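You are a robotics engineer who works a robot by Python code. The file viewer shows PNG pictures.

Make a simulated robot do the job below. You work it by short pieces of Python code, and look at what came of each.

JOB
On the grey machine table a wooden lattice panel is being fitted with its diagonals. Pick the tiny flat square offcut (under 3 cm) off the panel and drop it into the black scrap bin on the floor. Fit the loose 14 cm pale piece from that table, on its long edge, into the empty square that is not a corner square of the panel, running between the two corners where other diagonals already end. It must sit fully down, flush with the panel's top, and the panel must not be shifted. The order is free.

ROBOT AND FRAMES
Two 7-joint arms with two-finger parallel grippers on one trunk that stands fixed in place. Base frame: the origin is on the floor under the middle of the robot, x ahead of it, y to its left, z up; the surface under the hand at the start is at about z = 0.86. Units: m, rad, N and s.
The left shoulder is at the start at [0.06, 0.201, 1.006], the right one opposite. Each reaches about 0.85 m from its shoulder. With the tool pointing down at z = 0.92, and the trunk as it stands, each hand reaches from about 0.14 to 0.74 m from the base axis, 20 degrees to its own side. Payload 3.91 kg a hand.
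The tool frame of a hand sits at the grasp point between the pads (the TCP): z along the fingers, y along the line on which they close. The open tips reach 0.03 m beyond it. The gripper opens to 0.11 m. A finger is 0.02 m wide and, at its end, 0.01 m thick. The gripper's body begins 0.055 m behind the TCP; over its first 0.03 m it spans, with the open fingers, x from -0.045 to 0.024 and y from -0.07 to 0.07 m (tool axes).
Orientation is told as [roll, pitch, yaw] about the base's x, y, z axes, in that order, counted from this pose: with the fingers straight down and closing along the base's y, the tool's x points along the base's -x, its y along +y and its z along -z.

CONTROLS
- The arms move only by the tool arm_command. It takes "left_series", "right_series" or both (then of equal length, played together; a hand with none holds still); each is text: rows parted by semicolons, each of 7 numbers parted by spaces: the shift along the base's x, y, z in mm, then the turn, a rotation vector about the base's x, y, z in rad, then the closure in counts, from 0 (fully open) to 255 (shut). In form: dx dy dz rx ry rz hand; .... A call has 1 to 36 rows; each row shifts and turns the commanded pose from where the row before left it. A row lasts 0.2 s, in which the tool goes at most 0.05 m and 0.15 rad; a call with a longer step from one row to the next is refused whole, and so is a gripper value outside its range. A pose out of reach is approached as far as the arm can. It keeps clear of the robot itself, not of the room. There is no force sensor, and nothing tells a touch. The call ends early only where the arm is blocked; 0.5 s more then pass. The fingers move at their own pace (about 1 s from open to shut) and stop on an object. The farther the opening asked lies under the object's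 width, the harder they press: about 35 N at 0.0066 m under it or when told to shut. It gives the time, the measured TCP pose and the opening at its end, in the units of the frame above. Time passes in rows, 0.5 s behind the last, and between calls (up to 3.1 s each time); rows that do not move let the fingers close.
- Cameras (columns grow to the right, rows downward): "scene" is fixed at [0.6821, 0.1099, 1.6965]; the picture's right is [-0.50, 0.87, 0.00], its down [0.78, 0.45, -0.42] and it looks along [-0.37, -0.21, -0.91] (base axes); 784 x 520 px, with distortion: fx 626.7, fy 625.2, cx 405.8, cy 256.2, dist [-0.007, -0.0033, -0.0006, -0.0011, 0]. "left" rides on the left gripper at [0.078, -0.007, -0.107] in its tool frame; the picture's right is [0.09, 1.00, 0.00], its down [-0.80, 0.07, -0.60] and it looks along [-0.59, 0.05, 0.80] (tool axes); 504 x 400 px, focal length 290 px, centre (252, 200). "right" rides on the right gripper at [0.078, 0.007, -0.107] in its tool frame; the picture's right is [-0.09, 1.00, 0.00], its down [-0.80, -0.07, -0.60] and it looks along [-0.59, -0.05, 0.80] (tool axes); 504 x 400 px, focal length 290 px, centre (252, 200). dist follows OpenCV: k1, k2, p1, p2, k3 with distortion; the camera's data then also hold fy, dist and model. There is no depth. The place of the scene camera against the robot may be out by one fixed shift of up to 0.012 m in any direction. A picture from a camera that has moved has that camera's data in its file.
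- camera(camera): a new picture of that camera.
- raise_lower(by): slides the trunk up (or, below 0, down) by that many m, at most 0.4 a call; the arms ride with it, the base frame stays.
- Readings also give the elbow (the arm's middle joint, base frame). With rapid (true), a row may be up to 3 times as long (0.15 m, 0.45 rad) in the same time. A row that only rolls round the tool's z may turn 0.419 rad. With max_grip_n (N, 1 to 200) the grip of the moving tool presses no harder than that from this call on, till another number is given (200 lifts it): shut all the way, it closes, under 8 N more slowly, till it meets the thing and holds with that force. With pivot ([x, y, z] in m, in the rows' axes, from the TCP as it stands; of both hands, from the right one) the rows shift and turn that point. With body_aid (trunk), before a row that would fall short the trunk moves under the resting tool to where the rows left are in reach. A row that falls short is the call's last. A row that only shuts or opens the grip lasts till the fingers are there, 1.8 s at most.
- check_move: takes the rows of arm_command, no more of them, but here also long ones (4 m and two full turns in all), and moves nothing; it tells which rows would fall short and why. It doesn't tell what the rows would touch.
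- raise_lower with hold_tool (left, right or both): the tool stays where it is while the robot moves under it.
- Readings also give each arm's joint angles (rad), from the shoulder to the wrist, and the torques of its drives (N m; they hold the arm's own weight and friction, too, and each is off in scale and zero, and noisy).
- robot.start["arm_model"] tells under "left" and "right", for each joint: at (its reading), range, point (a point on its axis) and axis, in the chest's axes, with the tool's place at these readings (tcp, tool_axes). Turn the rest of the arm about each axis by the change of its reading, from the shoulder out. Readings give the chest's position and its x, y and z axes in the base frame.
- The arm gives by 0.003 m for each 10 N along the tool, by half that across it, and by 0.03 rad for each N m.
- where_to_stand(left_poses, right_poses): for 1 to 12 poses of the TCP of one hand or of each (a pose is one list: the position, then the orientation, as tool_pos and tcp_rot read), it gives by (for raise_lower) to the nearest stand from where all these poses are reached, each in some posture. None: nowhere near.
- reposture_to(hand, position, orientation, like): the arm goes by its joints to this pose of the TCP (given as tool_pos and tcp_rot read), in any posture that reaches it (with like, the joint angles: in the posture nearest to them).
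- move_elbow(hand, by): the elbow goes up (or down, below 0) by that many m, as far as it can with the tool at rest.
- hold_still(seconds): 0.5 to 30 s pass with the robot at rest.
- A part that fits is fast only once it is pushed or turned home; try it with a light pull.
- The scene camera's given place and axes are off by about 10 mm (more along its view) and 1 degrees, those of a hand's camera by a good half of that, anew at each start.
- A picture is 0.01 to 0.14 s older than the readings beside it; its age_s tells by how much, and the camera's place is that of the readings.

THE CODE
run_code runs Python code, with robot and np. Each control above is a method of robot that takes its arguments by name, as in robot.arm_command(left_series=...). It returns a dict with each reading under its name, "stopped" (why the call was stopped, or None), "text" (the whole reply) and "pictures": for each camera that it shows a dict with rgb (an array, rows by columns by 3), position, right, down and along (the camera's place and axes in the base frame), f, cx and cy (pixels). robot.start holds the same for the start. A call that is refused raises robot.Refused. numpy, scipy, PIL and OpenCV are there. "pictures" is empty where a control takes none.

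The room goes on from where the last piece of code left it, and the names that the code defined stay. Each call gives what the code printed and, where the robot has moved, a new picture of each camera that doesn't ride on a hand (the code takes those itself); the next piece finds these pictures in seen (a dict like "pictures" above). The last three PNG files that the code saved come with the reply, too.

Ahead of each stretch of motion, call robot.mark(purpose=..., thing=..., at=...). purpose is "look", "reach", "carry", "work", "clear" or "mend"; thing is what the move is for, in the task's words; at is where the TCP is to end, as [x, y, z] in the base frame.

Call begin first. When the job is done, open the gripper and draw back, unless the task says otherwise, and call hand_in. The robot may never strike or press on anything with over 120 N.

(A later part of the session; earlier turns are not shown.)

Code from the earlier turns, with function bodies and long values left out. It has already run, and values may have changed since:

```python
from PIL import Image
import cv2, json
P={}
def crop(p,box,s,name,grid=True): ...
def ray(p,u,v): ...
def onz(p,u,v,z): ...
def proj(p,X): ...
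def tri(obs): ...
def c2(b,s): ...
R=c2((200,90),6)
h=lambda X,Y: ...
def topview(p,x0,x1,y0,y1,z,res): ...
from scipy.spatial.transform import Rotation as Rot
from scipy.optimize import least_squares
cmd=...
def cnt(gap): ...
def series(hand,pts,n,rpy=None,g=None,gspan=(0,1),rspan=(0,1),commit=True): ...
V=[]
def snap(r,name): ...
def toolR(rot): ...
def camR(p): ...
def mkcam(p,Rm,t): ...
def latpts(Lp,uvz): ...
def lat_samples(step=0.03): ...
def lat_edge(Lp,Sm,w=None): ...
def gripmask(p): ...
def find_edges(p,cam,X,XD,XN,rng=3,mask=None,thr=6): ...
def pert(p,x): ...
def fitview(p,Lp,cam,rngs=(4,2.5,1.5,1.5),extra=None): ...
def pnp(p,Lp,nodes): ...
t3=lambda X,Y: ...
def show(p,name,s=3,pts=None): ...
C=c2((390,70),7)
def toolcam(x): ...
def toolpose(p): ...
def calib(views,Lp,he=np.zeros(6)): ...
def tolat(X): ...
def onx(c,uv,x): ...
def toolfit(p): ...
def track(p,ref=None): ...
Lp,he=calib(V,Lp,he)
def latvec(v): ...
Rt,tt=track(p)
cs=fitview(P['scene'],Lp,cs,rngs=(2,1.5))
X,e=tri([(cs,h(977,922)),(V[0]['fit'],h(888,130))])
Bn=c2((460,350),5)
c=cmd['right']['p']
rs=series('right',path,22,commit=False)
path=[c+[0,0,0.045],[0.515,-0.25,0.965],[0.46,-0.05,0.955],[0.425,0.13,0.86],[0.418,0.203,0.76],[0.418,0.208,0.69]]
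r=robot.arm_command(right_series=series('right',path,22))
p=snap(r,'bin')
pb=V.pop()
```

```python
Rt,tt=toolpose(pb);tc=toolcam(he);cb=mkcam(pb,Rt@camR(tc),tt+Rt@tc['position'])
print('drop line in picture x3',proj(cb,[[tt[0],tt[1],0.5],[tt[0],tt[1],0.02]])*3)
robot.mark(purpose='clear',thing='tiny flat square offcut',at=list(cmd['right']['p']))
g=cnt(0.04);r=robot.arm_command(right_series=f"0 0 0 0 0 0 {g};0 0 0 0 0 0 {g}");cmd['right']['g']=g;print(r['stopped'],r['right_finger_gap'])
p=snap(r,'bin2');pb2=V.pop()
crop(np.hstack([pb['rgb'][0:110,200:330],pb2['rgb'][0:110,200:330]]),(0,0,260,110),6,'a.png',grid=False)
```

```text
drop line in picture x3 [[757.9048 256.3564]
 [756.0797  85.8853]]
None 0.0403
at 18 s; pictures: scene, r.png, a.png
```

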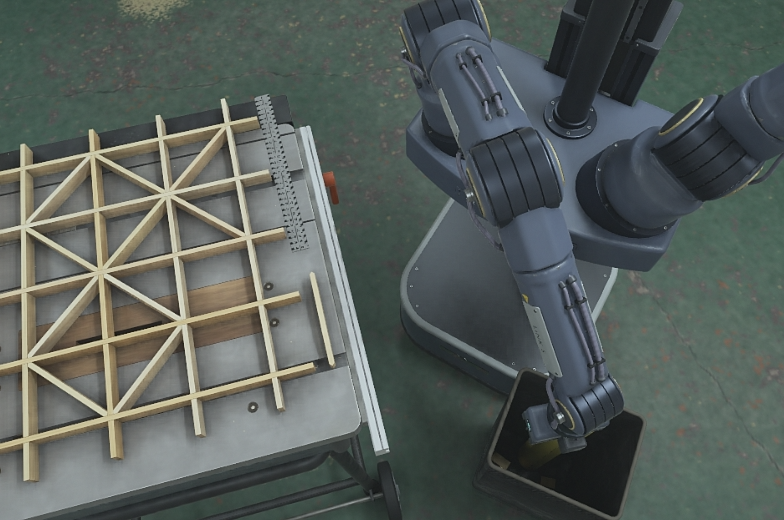

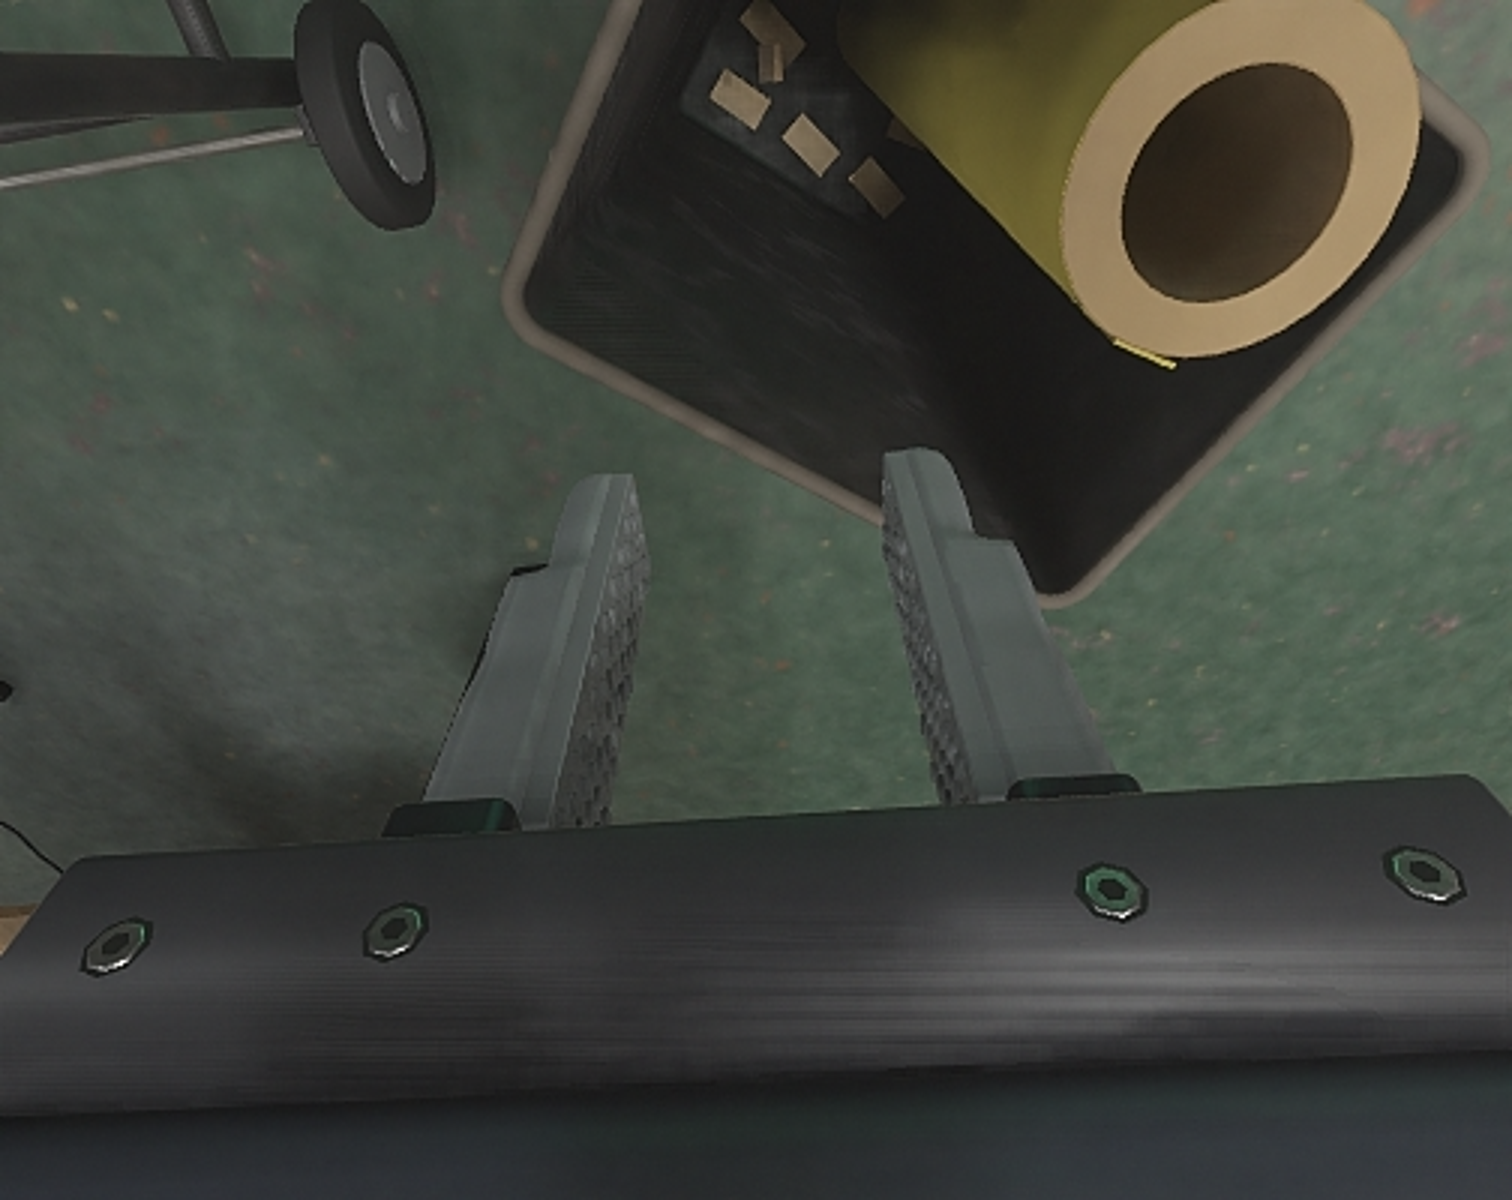

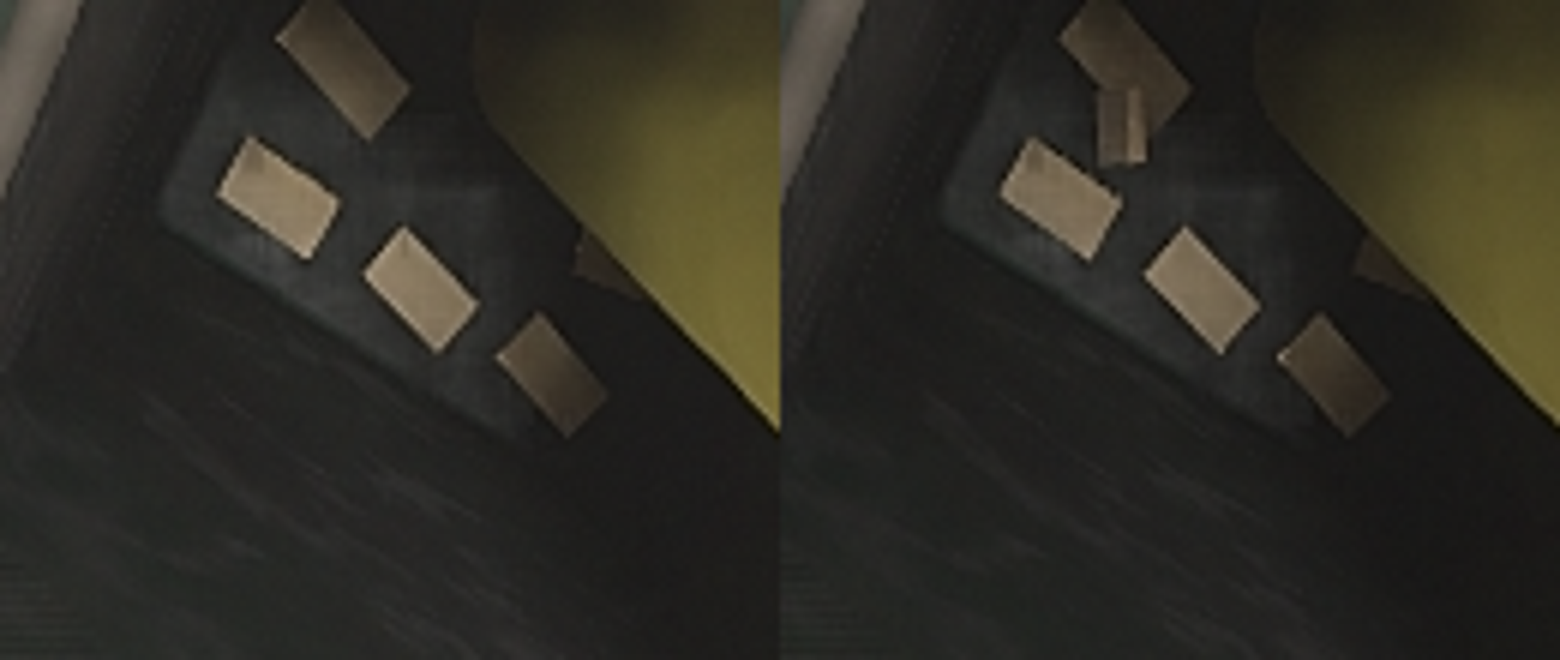

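```python
Lp,he=calib(V,Lp,he)
cs=fitview(P['scene'],Lp,cs,rngs=(2,1.5))
c0,c1=V[0]['fit'],V[1]['fit'];c4=V[4]['fit']
print('bar end bottom',tolat(tri([(c1,C(205,328)),(c0,R(763,294)),(c4,t3(1271,514))])[0]),'top',tolat(tri([(c1,C(315,412)),(c0,R(785,334)),(c4,t3(1333,576))])[0]))
print('tip bottom',tolat(tri([(c1,C(503,77)),(c0,R(768,156)),(c4,t3(1428,381))])[0]))
for nm,q,z in [('near tip top',(650,143),0),('near L top',(597,187),0),('near R top',(672,185),0),('near tip bot',(503,77),-0.0235),('near L bot',(455,120),-0.0235),('far L bot',(141,1085),-0.0235),('far L top',(191,1162),-0.004),('far tip top',(211,1180),-0.004),('far tip top',(211,1180),-0.006)]:
    print(nm,tolat(onz(c1,*C(*q),Lp[2]+z))[0])
print('inner diagonal',(Lp[4]-0.007)*2**.5)
def latview(p,cam,u0,u1,v0,v1,z,res):
    us=np.arange(u1,u0,-res);vs=np.arange(v0,v1,res);Vv,Uu=np.meshgrid(vs,us,indexing='ij')
    uv=proj(cam,latpts(Lp,np.c_[Uu.ravel(),Vv.ravel(),np.full(Uu.size,z)])).astype(np.float32).reshape(*Uu.shape,2)
    return cv2.remap(p['rgb'],uv[...,0],uv[...,1],cv2.INTER_CUBIC)
Image.fromarray(np.hstack([latview(p,c,-0.215,-0.15,-0.045,0.13,0,0.00015) for p,c in[(P['scene'],cs),(V[1],c1),(V[0],c0)]])).save('a.png')
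```

```text
L [ 0.5941 -0.3096  0.8801 -0.7758  0.1063  0.0069] -44.44730745891283 sd [0.0004 0.0003 0.0006 0.0025 0.0002 0.    ]
he [ 0.0035  0.005  -0.0009 -0.0017 -0.0018  0.01  ] sd [0.0009 0.0017 0.002  0.0003 0.0003 0.0005]
[[ 0.      0.0004 -0.0008  0.0007  0.0001  0.0008]
 [ 0.      0.001   0.0009 -0.0008  0.0012 -0.0008]
 [-0.0009  0.0001 -0.0012  0.0003 -0.0017 -0.0005]
 [ 0.0001 -0.0001 -0.0003 -0.0003 -0.0002 -0.0003]
 [ 0.0009 -0.0004  0.0021 -0.0001  0.0014 -0.0004]
 [ 0.0011 -0.0005 -0.001  -0.0005 -0.0002  0.0014]
 [-0.0009 -0.0002  0.0011  0.0006 -0.0007 -0.0003]]
tips [ 0.2108  0.0282 -0.3628  0.3082  0.2474 -0.5245 -0.2573  0.6452 -1.1228  0.3642  0.484  -0.8806]
None 1202 1195 rms 0.129 w 0.00707
bar end bottom [[-0.161  -0.0034 -0.023 ]] top [[-0.1614 -0.0034 -0.0003]]
tip bottom [[-0.1844 -0.0279 -0.0232]]
near tip top [-0.1845 -0.028   0.    ]
near L top [-0.1811 -0.0242  0.    ]
near R top [-0.1881 -0.0238  0.    ]
near tip bot [-0.1846 -0.0279 -0.0235]
near L bot [-0.1812 -0.0239 -0.0235]
far L bot [-0.1803  0.1083 -0.0235]
far L top [-0.1776  0.1045 -0.004 ]
far tip top [-0.1811  0.1081 -0.004 ]
far tip top [-0.1825  0.1102 -0.006 ]
inner diagonal 0.14037441814748072
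at 18 s; pictures: a.png
```

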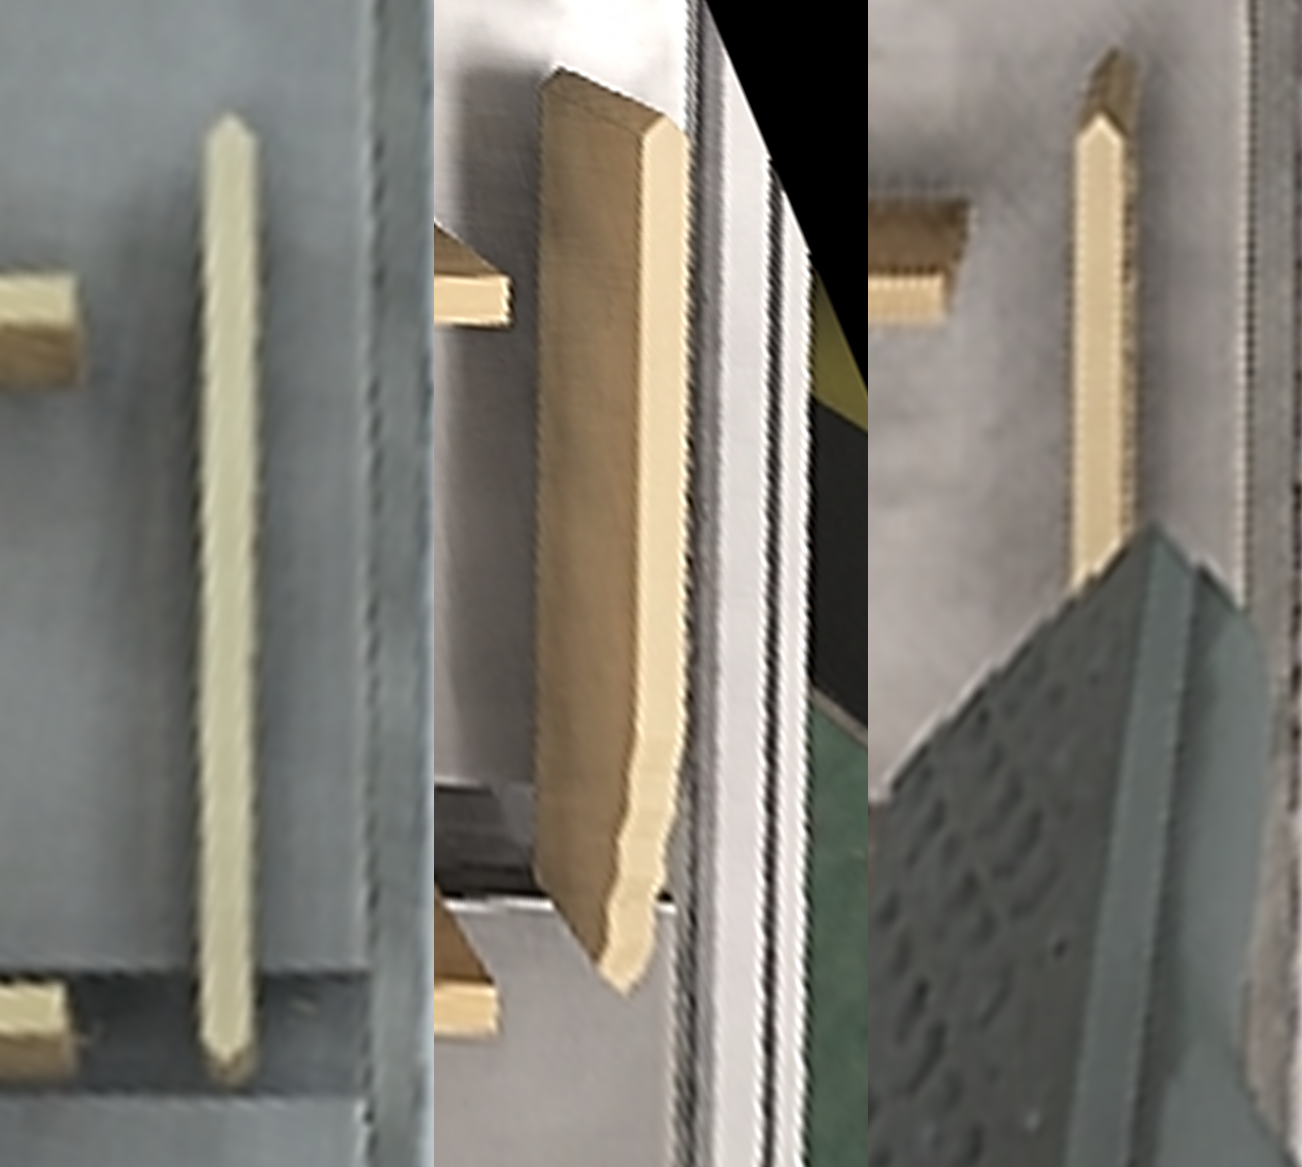

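```python
hv=latpts(Lp,[-0.1843,0.024,0])[0];hv[2]=0.948;hv[:2]+=[0,-0.0008];print(hv)
path=[[0.418,0.203,0.76],[0.425,0.13,0.87],[0.455,-0.04,0.97],[0.474,-0.135,0.972],hv]
gp=latpts(Lp,[-0.1843,0.032,0])[0];gp[2]=0.896
robot.mark(purpose='reach',thing='loose 14 cm pale piece',at=list(gp))
r=robot.arm_command(right_series=series('right',path,18,rpy=[0,0,Lp[3]+np.pi/2-0.007]));print(r['stopped'],r['right_finger_gap'],r['right_joint angles'],r['right_joint torques'])
p=snap(r,'hoverP');Rt,tt=track(p);print('tips in lattice',tolat(tt+Rt@[0,0,0.03]))
```

```text
[ 0.4793 -0.1642  0.948 ]
None 0.0403 [-0.239, 0.508, -0.052, 1.634, -0.354, 1.098, -0.414] [-4.77, -10.99, 2.62, -5.5, -0.04, -0.08, -0.14]
hoverP 197 197 rms 0.14 w 0.00693
fit tcp [ 0.4793 -0.1626  0.9491] [0.0053 0.0028 0.786 ] 
read    [ 0.4794 -0.1638  0.9491] [ 0.005 -0.001  0.784] 
cam     [ 0.4791 -0.1646  0.9485] [0.0043 0.002  0.7867] 
cmd     [ 0.4793 -0.1642  0.948 ] [0.    0.    0.788]
tips in lattice [[-0.1851  0.0245  0.039 ]]
at 22 s; pictures: scene, r.png
```

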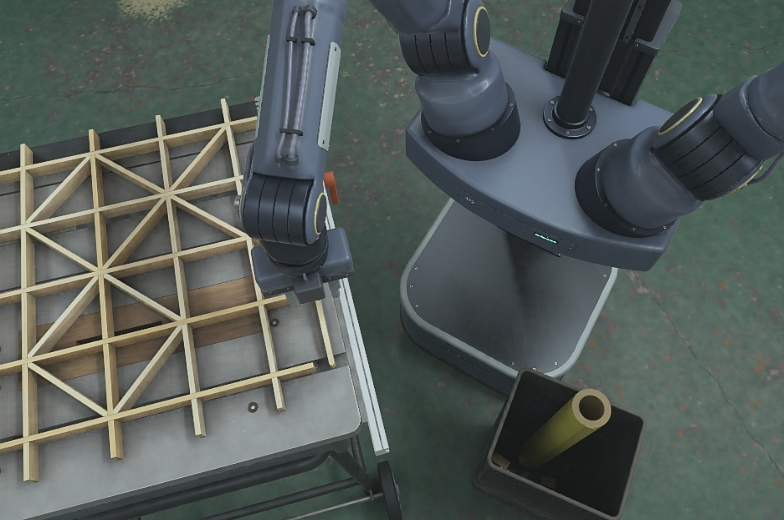

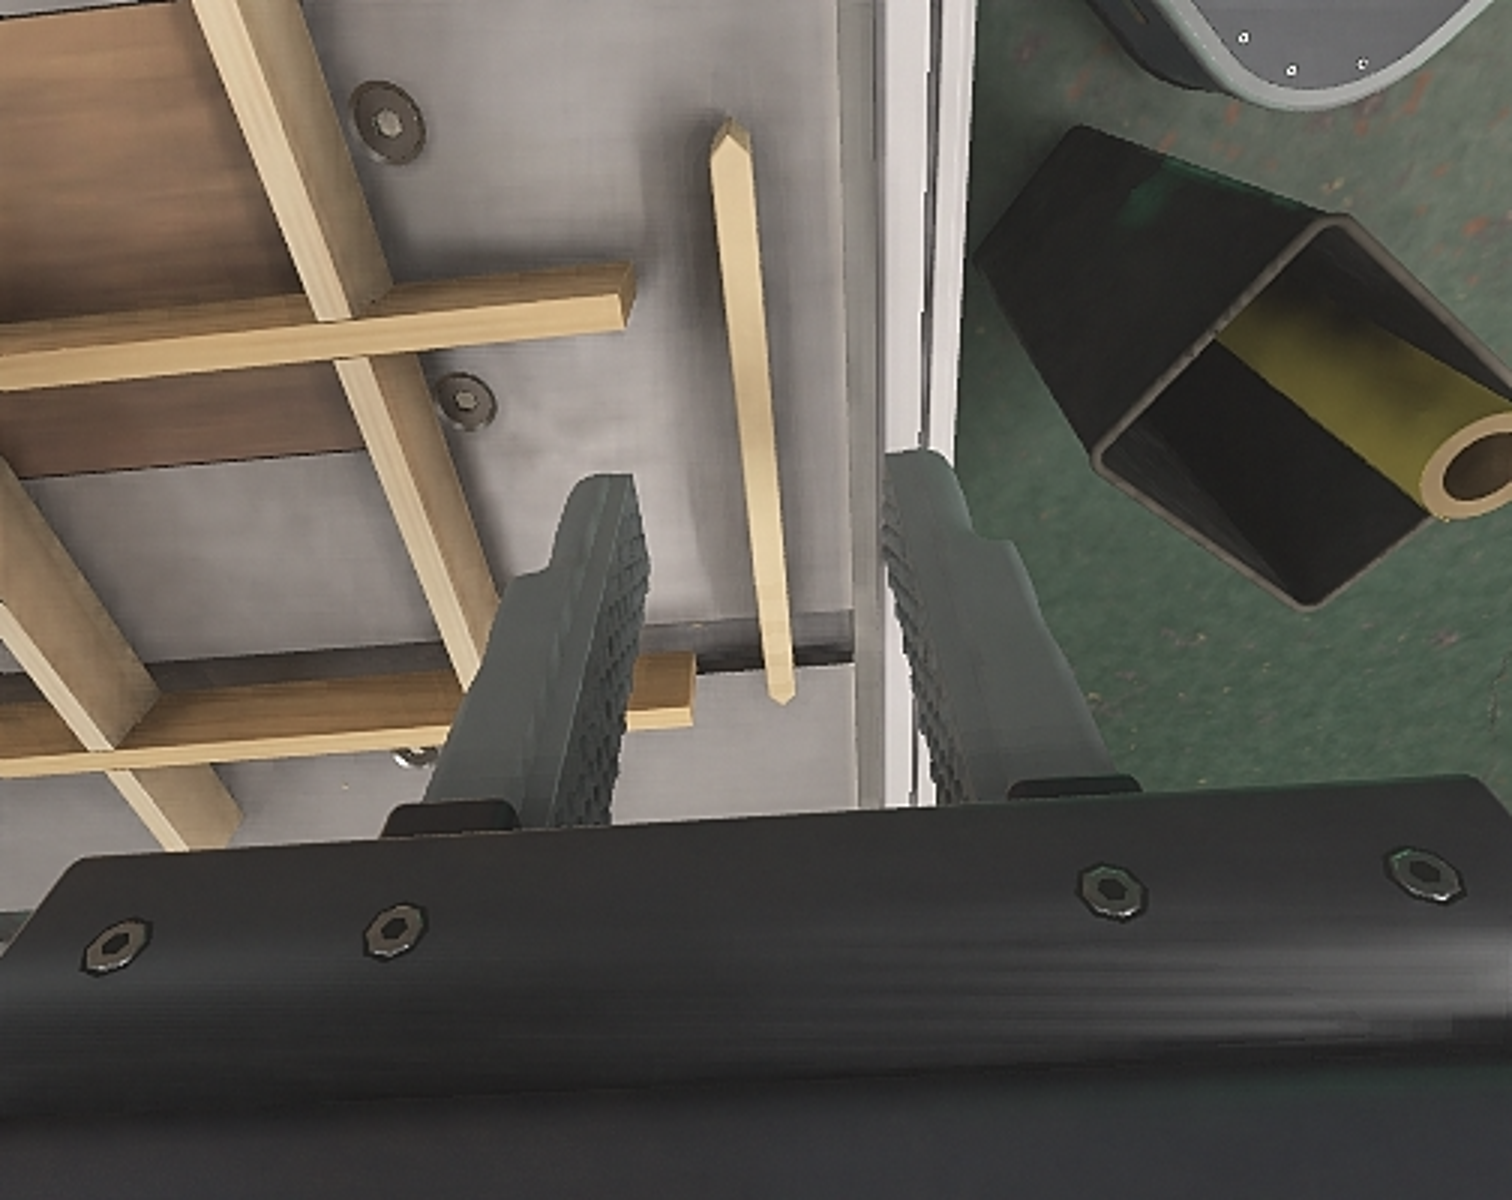

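```python
cp=V[-1]['fit'];c1=V[1]['fit']
crop(V[-1],(225,30,265,70),16,'a.png');crop(V[-1],(240,200,280,240),16,'b.png');crop(V[1],(402,205,442,245),16,'c.png')
Image.fromarray(np.hstack([np.array(Image.open(n)) for n in['a.png','b.png','c.png']])).save('a.png')
import os;os.remove('b.png');os.remove('c.png')
def seg_edges(p,cam,a,b,nrm,n=30,rng=2,thr=6):
    t=np.linspace(0,1,n)[:,None];X=np.array(a)*(1-t)+np.array(b)*t;D=(np.array(b)-a)/np.linalg.norm(np.array(b)-a)*0.001
    return find_edges(p,cam,latpts(Lp,X),latpts(Lp,X+D),latpts(Lp,X+np.array(nrm)*0.001),rng=rng,thr=thr)
for pp,nm in[(V[-1],'P'),(V[1],'h1'),(P['scene'],'scene')]:
  for sd in(1,-1):
    e,n,ok=seg_edges(pp,pp['fit'],[-0.1845+sd*0.0035,-0.02,0],[-0.184+sd*0.0035,0.06,0],[sd,0,0])
    Q=np.array([tolat(onz(pp['fit'],*q,Lp[2]))[0] for q in e[ok]]);k=np.polyfit(Q[:,1],Q[:,0],1);print(nm,sd,ok.sum(),k*1000,np.std(Q[:,0]-np.polyval(k,Q[:,1]))*1000)
```

```text
P 1 30 [   7.0844 -180.9349] 0.08636715607755116
P -1 30 [   8.4005 -188.0551] 0.08376790148073314
h1 1 30 [   9.1059 -180.962 ] 0.03183591732076387
h1 -1 30 [   7.7307 -188.067 ] 0.0765632608763444
scene 1 30 [   7.9238 -180.6609] 0.12261536181551114
scene -1 30 [   7.8175 -188.1461] 0.14191928716295357
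at 22 s; pictures: a.png
```

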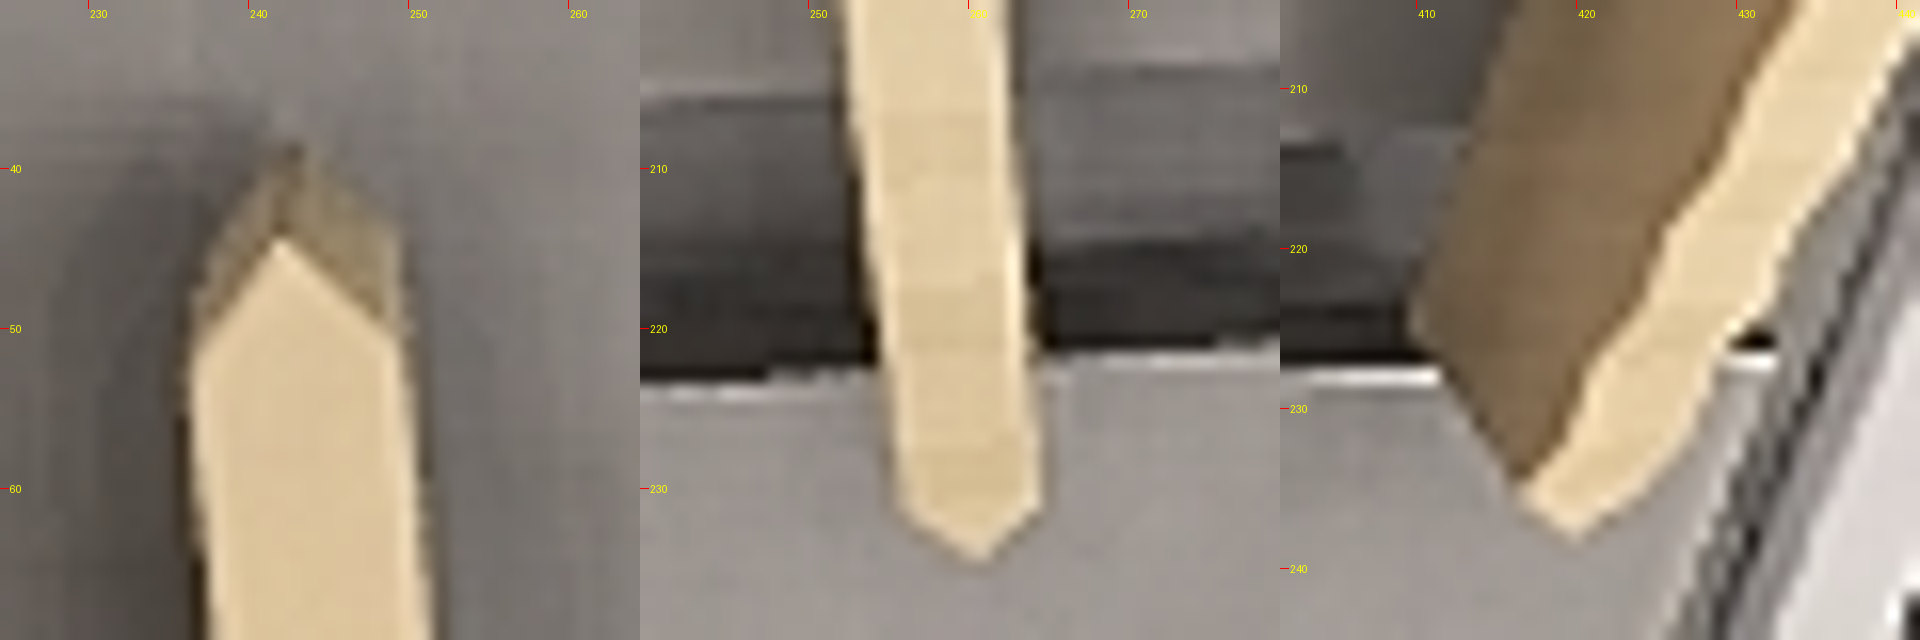

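```python
print('near tip',tolat(onz(cp,242.0,44.1,Lp[2])))
X,e=tri([(cp,(260.75,234.6)),(c1,(419.9,238.3))]);print('far tip',tolat(X),e)
X,e=tri([(cp,(255.75,231.1)),(c1,(416.4,235.25))]);print('far shoulder',tolat(X),e)
def onu(cam,uv,off):
    o,d=ray(cam,*uv);a=tolat(o)[0];b=tolat(o+d)[0]-a
    t=(-0.1845+off+0.008*a[1]-a[0])/(b[0]-0.008*b[1]);return a+t*b
for uv in[(409.5,224.6),(416.4,235.25),C(455,120),C(597,187),C(315,930)]: print(onu(c1,uv,0.0035))
print(onu(c1,(419.9,238.3),0),onu(c1,C(503,77),0))
crop(V[0],(120,120,170,160),12,'a.png');crop(V[1],(185,130,235,170),12,'b.png');crop(V[1],(95,235,145,275),12,'c.png')
Image.fromarray(np.hstack([np.array(Image.open(n)) for n in['a.png','b.png','c.png']])).save('a.png');os.remove('b.png');os.remove('c.png')
```

```text
near tip [[-0.1846 -0.0281  0.    ]]
far tip [[-0.1837  0.1116 -0.0072]] [np.float64(5.922825937781908e-05), np.float64(5.922825937778726e-05)]
far shoulder [[-0.1799  0.1081 -0.008 ]] [np.float64(4.9617714534146846e-05), np.float64(4.961771453423289e-05)]
[-0.1801  0.1083 -0.0233]
[-0.1801  0.1085 -0.0083]
[-0.1812 -0.0239 -0.0235]
[-0.1812 -0.0242 -0.0001]
[-0.1805  0.0636 -0.0007]
[-0.1836  0.1116 -0.0071] [-0.1847 -0.0279 -0.0236]
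at 22 s; pictures: a.png
```

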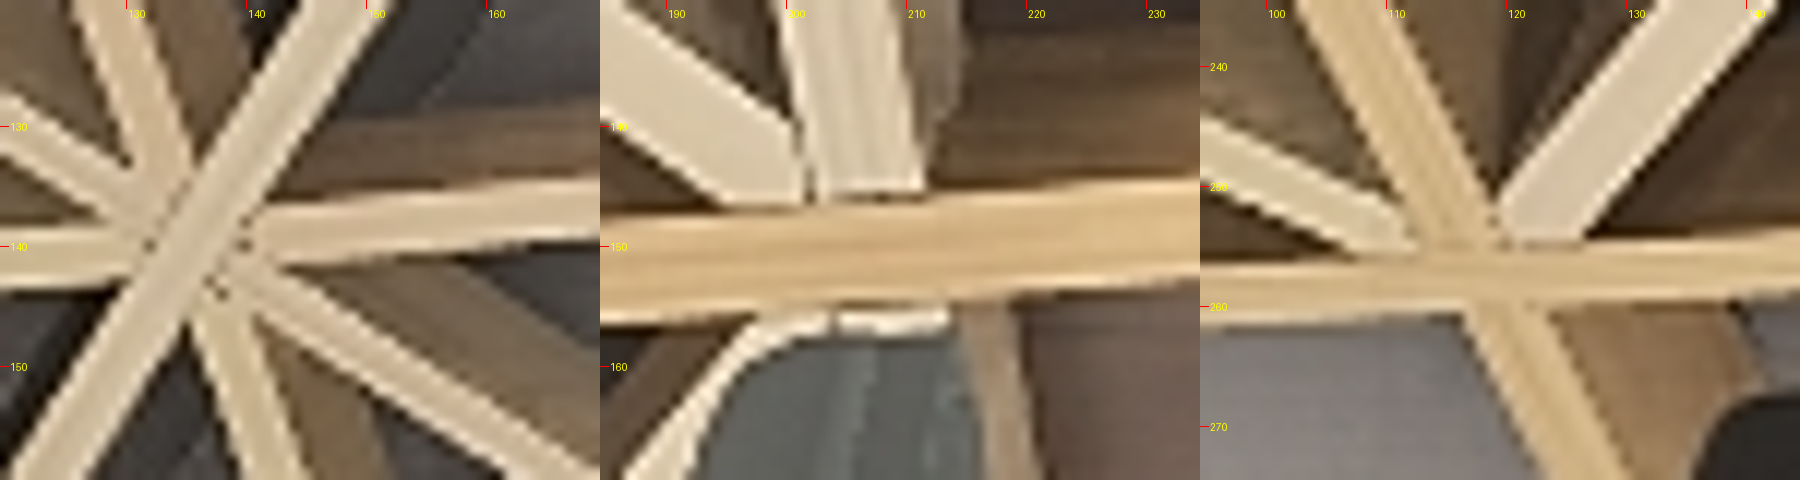

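```python
Rt,tt=toolfit(V[-1]);tip=tolat(tt+Rt@[0,0,0.03])[0]
d=latvec(np.array([-0.18425,0.032,-0.0140])-tip);c=cmd['right']['p'];print(d)
r=robot.arm_command(right_series=series('right',[c+[d[0]*0.8,d[1]*0.8,d[2]*0.5],c+d],6,rpy=[-0.002,-0.001,0.788],g=cnt(0.034)));print(r['stopped'],r['right_finger_gap'],r['right_joint torques'])
p=snap(r,'downP');Rt,tt=track(p);print('tips in lattice',tolat(tt+Rt@[0,0,0.03]))
```

```text
[ 0.0058  0.0048 -0.053 ]
None 0.0346 [-4.8, -10.99, 2.62, -4.83, -0.06, -0.14, -0.12]
downP 92 92 rms 0.129 w 0.00691
fit tcp [ 0.4849 -0.1582  0.8979] [ 0.0018 -0.0014  0.7875] 
read    [ 0.4844 -0.1592  0.8969] [-0.006 -0.001  0.785] 
cam     [ 0.4862 -0.1584  0.896 ] [-0.0077 -0.0026  0.7851] 
cmd     [ 0.4851 -0.1594  0.895 ] [-0.002 -0.001  0.788]
tips in lattice [[-0.184   0.0317 -0.0122]]
at 24 s; pictures: scene, r.png
```

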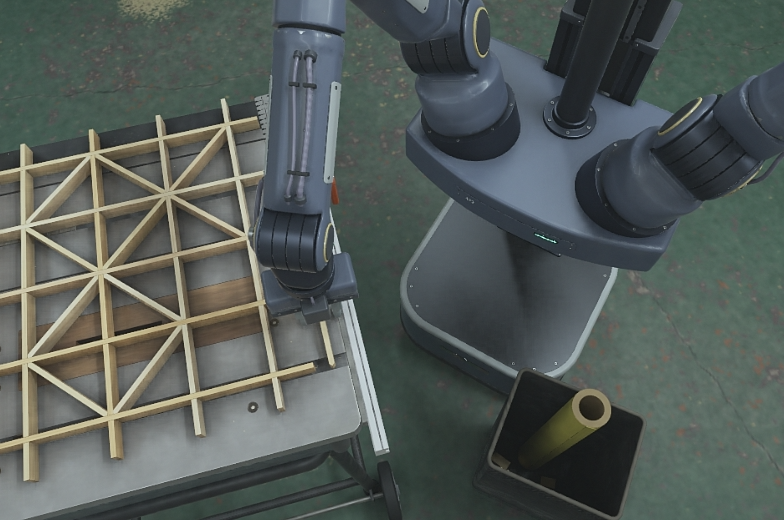

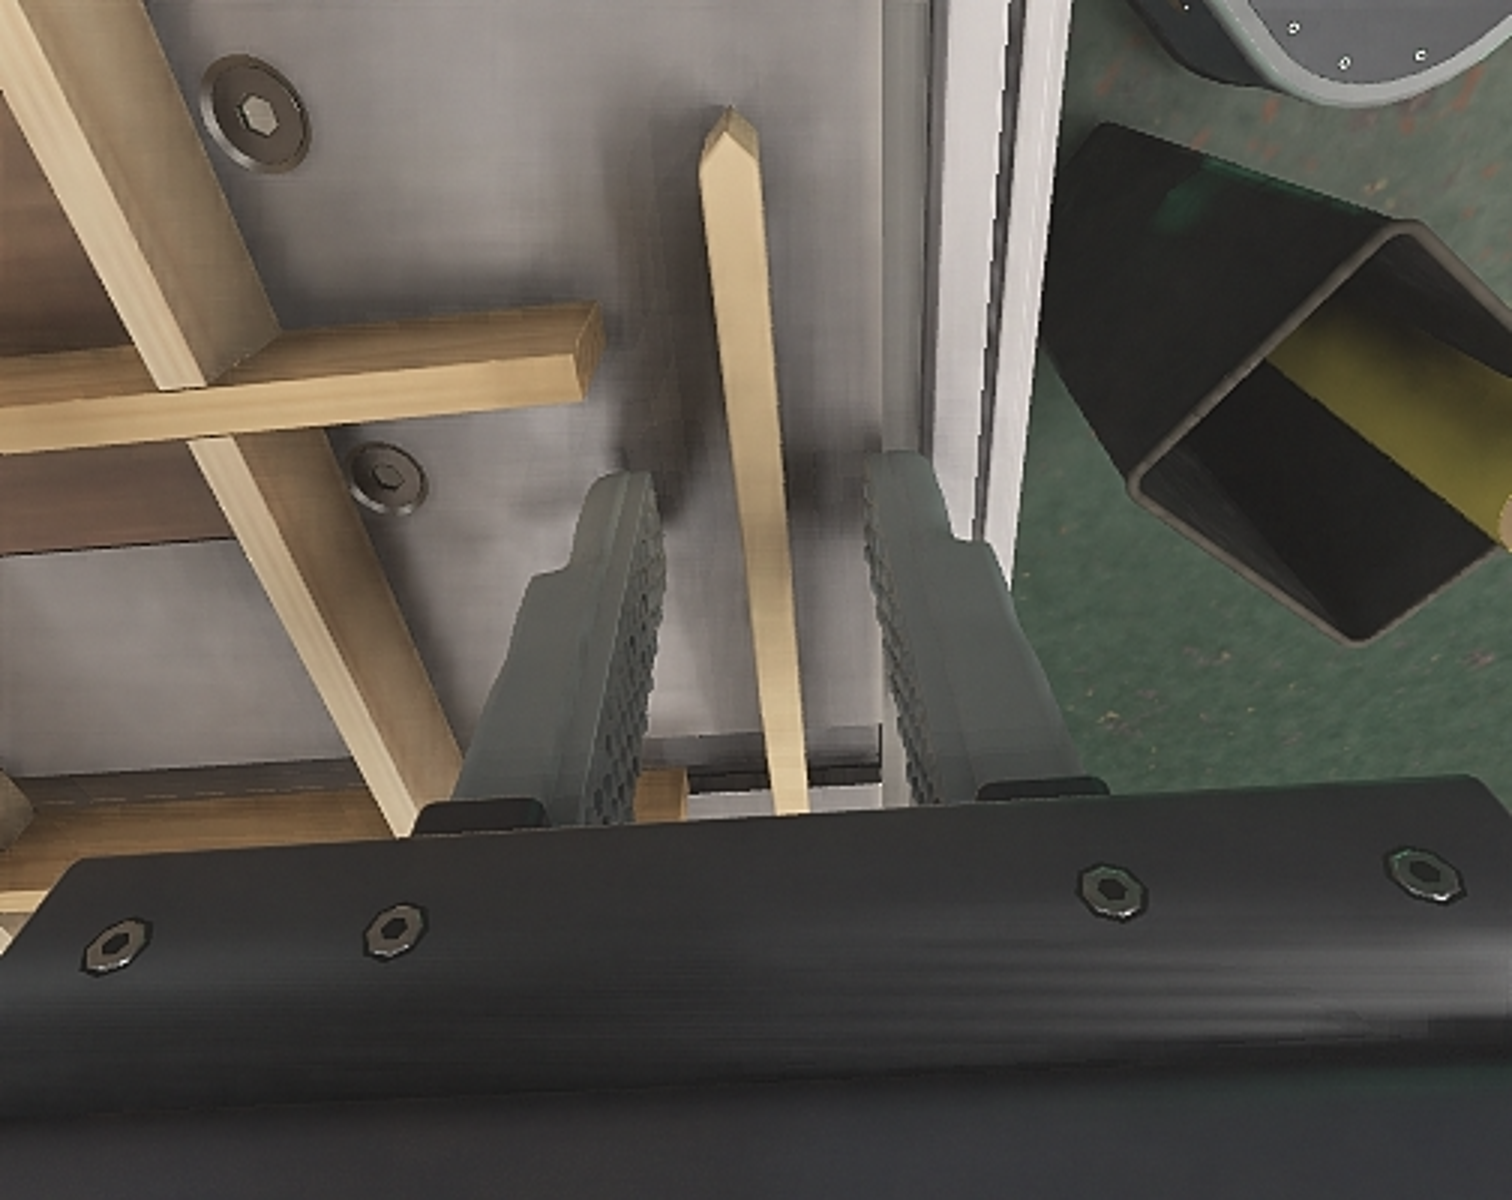

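```python
r=robot.arm_command(right_series="0 0 0 0 0 0 255",max_grip_n=30);cmd['right']['g']=255;print(r['stopped'],r['right_finger_gap'],r['right_joint torques'])
p=snap(r,'gripP');Rt,tt=track(p);print('tips in lattice',tolat(tt+Rt@[0,0,0.03]))
```

```text
None 0.006 [-4.61, -10.84, 2.82, -4.84, 0.11, -0.02, -0.18]
gripP 91 91 rms 0.103 w 0.00691
fit tcp [ 0.485  -0.1582  0.8977] [ 0.0023 -0.      0.7884] 
read    [ 0.4846 -0.1593  0.8973] [-0.004  0.001  0.785] 
cam     [ 0.4858 -0.1578  0.8969] [-0.0052  0.0015  0.7852] 
cmd     [ 0.4851 -0.1594  0.895 ] [-0.002 -0.001  0.788]
tips in lattice [[-0.1839  0.0317 -0.0123]]
at 25 s; pictures: scene, r.png
```

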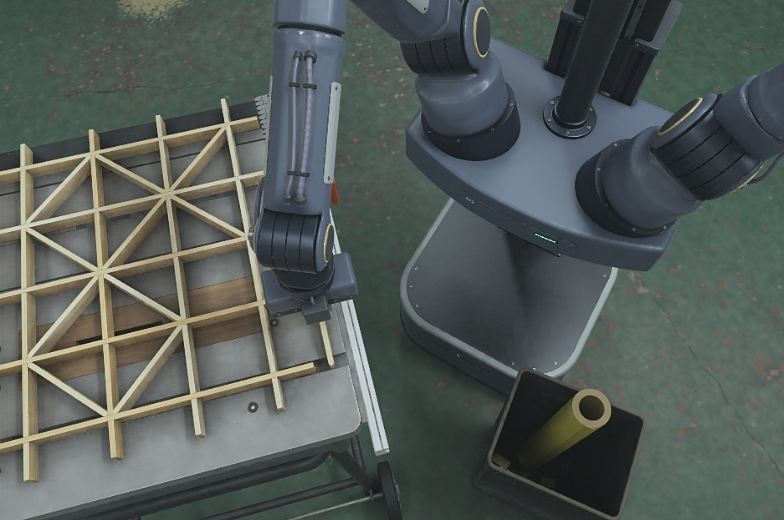

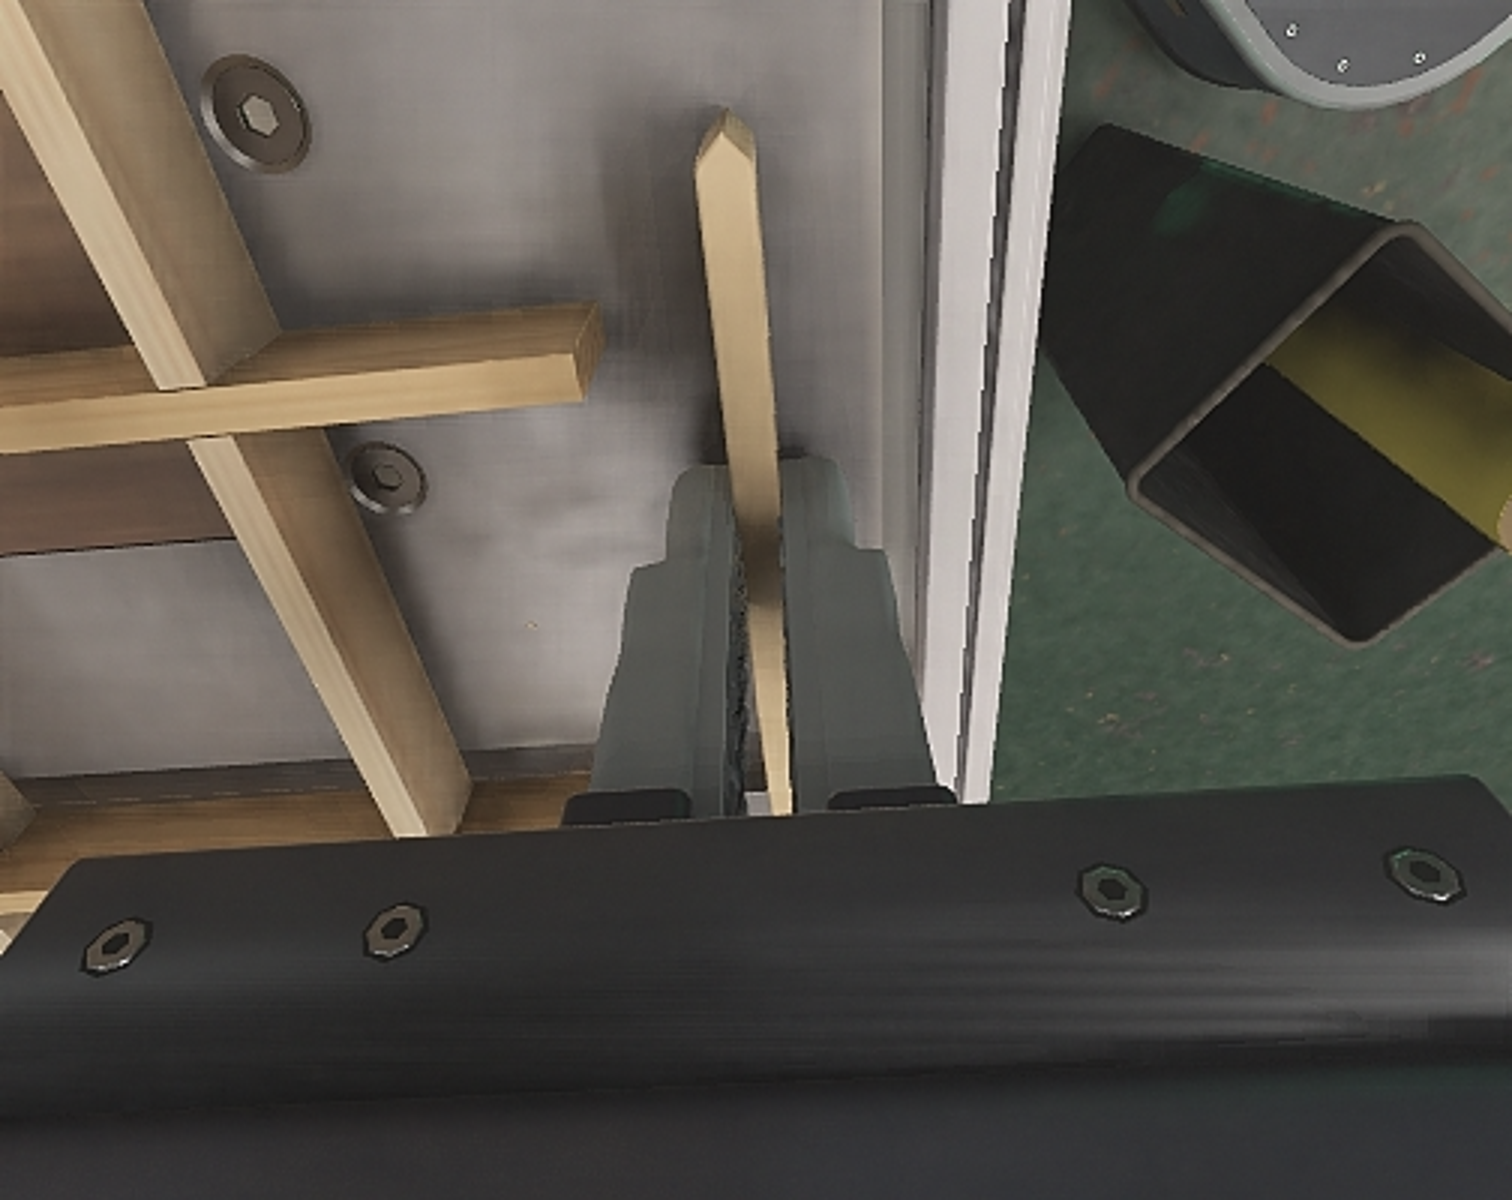

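```python
PL,PT,PH=0.1397,0.007,0.0235
# piece frame: origin near top tip, +x to the far tip, z up
def piece_samples():
    X=[];D=[];Nn=[]
    for sd in(1,-1):
        for x in np.arange(0.006,0.047,0.001): X.append([x,sd*PT/2,0]);D.append([1,0,0]);Nn.append([0,sd,0])
        for t in np.linspace(0.3,0.75,6): X.append([t*PT/2,sd*t*PT/2,0]);D.append([.7071,sd*.7071,0]);Nn.append([-.7071,sd*.7071,0])
    return np.array(X),np.array(D)*0.001,np.array(Nn)*0.001
PX,PD,PN=piece_samples()
def fit_cam_prior(p):
    Rt,tt=toolpose(p);tc=toolcam(he);c=mkcam(p,Rt@camR(tc),tt+Rt@tc['position']);Sm,e,n=p['E']
    f=lambda x:np.r_[((proj(pert(c,x[:6]),lat_edge(Lp,Sm,x[6])[0])-e)*n).sum(1)/0.4,x[:3]/0.002,x[3:6]/0.001]
    s=least_squares(f,np.r_[np.zeros(6),0.0069],x_scale=0.001);print('prior fit',s.x,(f(s.x)[:-6]*0.4).std());return pert(c,s.x[:6])
def piece_edges(p,cam,Rp,tp,rg):
    a=p['rgb'].astype(float)
    return find_edges(p,cam,PX@Rp.T+tp,(PX+PD)@Rp.T+tp,(PX+PN)@Rp.T+tp,rng=rg)
def fit_piece(p,cam,Rp,tp,free=(0,1,5),rngs=(3,1.5,1.2)):
    free=list(free)
    def pose(z):
        x=np.zeros(6);x[free]=z;return Rp@Rot.from_rotvec(x[3:]).as_matrix(),tp+Rp@x[:3]
    z=np.zeros(len(free))
    for rg in rngs:
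        e,n,ok=piece_edges(p,cam,*pose(z),rg)
        def f(z):
            R_,t_=pose(z);return ((proj(cam,PX[ok]@R_.T+t_)-e[ok])*n[ok]).sum(1)
        z=least_squares(f,z,loss='cauchy',f_scale=0.3,x_scale=0.001).x
    print('piece fit',ok.sum(),'of',len(ok),'rms',f(z).std().round(3),'delta',z);p['PE']=e[ok];return pose(z)
RL=lambda:Rot.from_euler('z',Lp[3]).as_matrix()
for p in[V[-3],V[-2],V[-1]]:
    for cam in[p['fit'],fit_cam_prior(p)]:
        Rp,tp=fit_piece(p,cam,RL()@Rot.from_euler('z',np.pi/2-0.008).as_matrix(),latpts(Lp,[-0.1845,-0.028,0])[0])
        tc=toolcam(he);Rt=camR(cam)@camR(tc).T;tt=cam['position']-Rt@tc['position']
        print(p['name'],tolat(tp),Rot.from_matrix(RL().T@Rp).as_euler('xyz'),'in tool',Rt.T@(tp-tt),Rot.from_matrix(np.diag([-1,1,-1])@Rt.T@Rp).as_rotvec(),'bolt',tolat(onz(cam,*t3(*((388,123) if p is V[-3] else (258,116))),Lp[2]-0.0235)))
Rpt,tpt=Rt.T@Rp,Rt.T@(tp-tt)
show(V[-1],'a.png',pts=np.vstack([V[-1]['PE'],V[-1]['E'][1]]))
```

```text
prior fit [0.0001 0.0004 0.0008 0.0002 0.002  0.0004 0.0069] 0.14103585247251893
piece fit 94 of 94 rms 0.132 delta [-0.      0.0002  0.0016]
hoverP [[-0.1847 -0.028   0.    ]] [0.     0.     1.5644] in tool [ 0.0524 -0.0011  0.0691] [-0.0053 -0.0028  0.0027] bolt [[-0.1189 -0.033  -0.0235]]
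piece fit 94 of 94 rms 0.133 delta [-0.      0.0001  0.0018]
hoverP [[-0.1846 -0.028   0.    ]] [0.     0.     1.5646] in tool [ 0.0524 -0.0011  0.0689] [-0.0051 -0.002   0.0026] bolt [[-0.1189 -0.0329 -0.0235]]
prior fit [ 0.0027  0.0014 -0.0004 -0.0003  0.0002  0.0007  0.0069] 0.14644985405846728
piece fit 93 of 94 rms 0.24 delta [-0.0002  0.0004  0.0033]
downP [[-0.1849 -0.0282  0.    ]] [0.     0.     1.5661] in tool [0.0599 0.0005 0.0177] [-0.0018  0.0014  0.0028] bolt [[-0.1191 -0.0331 -0.0235]]
piece fit 93 of 94 rms 0.233 delta [ 0.     -0.      0.0021]
downP [[-0.1845 -0.028   0.    ]] [0.     0.     1.5649] in tool [0.0601 0.0006 0.0163] [ 0.0066 -0.      0.003 ] bolt [[-0.1188 -0.0328 -0.0235]]
prior fit [ 0.0014  0.0008 -0.0006 -0.0003 -0.0003  0.      0.0069] 0.10856350208004038
piece fit 90 of 94 rms 0.28 delta [-0.0002 -0.0002  0.0012]
gripP [[-0.1843 -0.0282  0.    ]] [0.    0.    1.564] in tool [0.0599 0.     0.0177] [-0.0023  0.     -0.0002] bolt [[-0.119  -0.033  -0.0235]]
piece fit 89 of 94 rms 0.261 delta [ 0.     -0.0003 -0.0007]
gripP [[-0.1842 -0.028   0.    ]] [0.     0.     1.5621] in tool [0.06   0.0001 0.0169] [ 0.0048 -0.0029  0.0002] bolt [[-0.1189 -0.0329 -0.0235]]
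at 25 s; pictures: a.png
```

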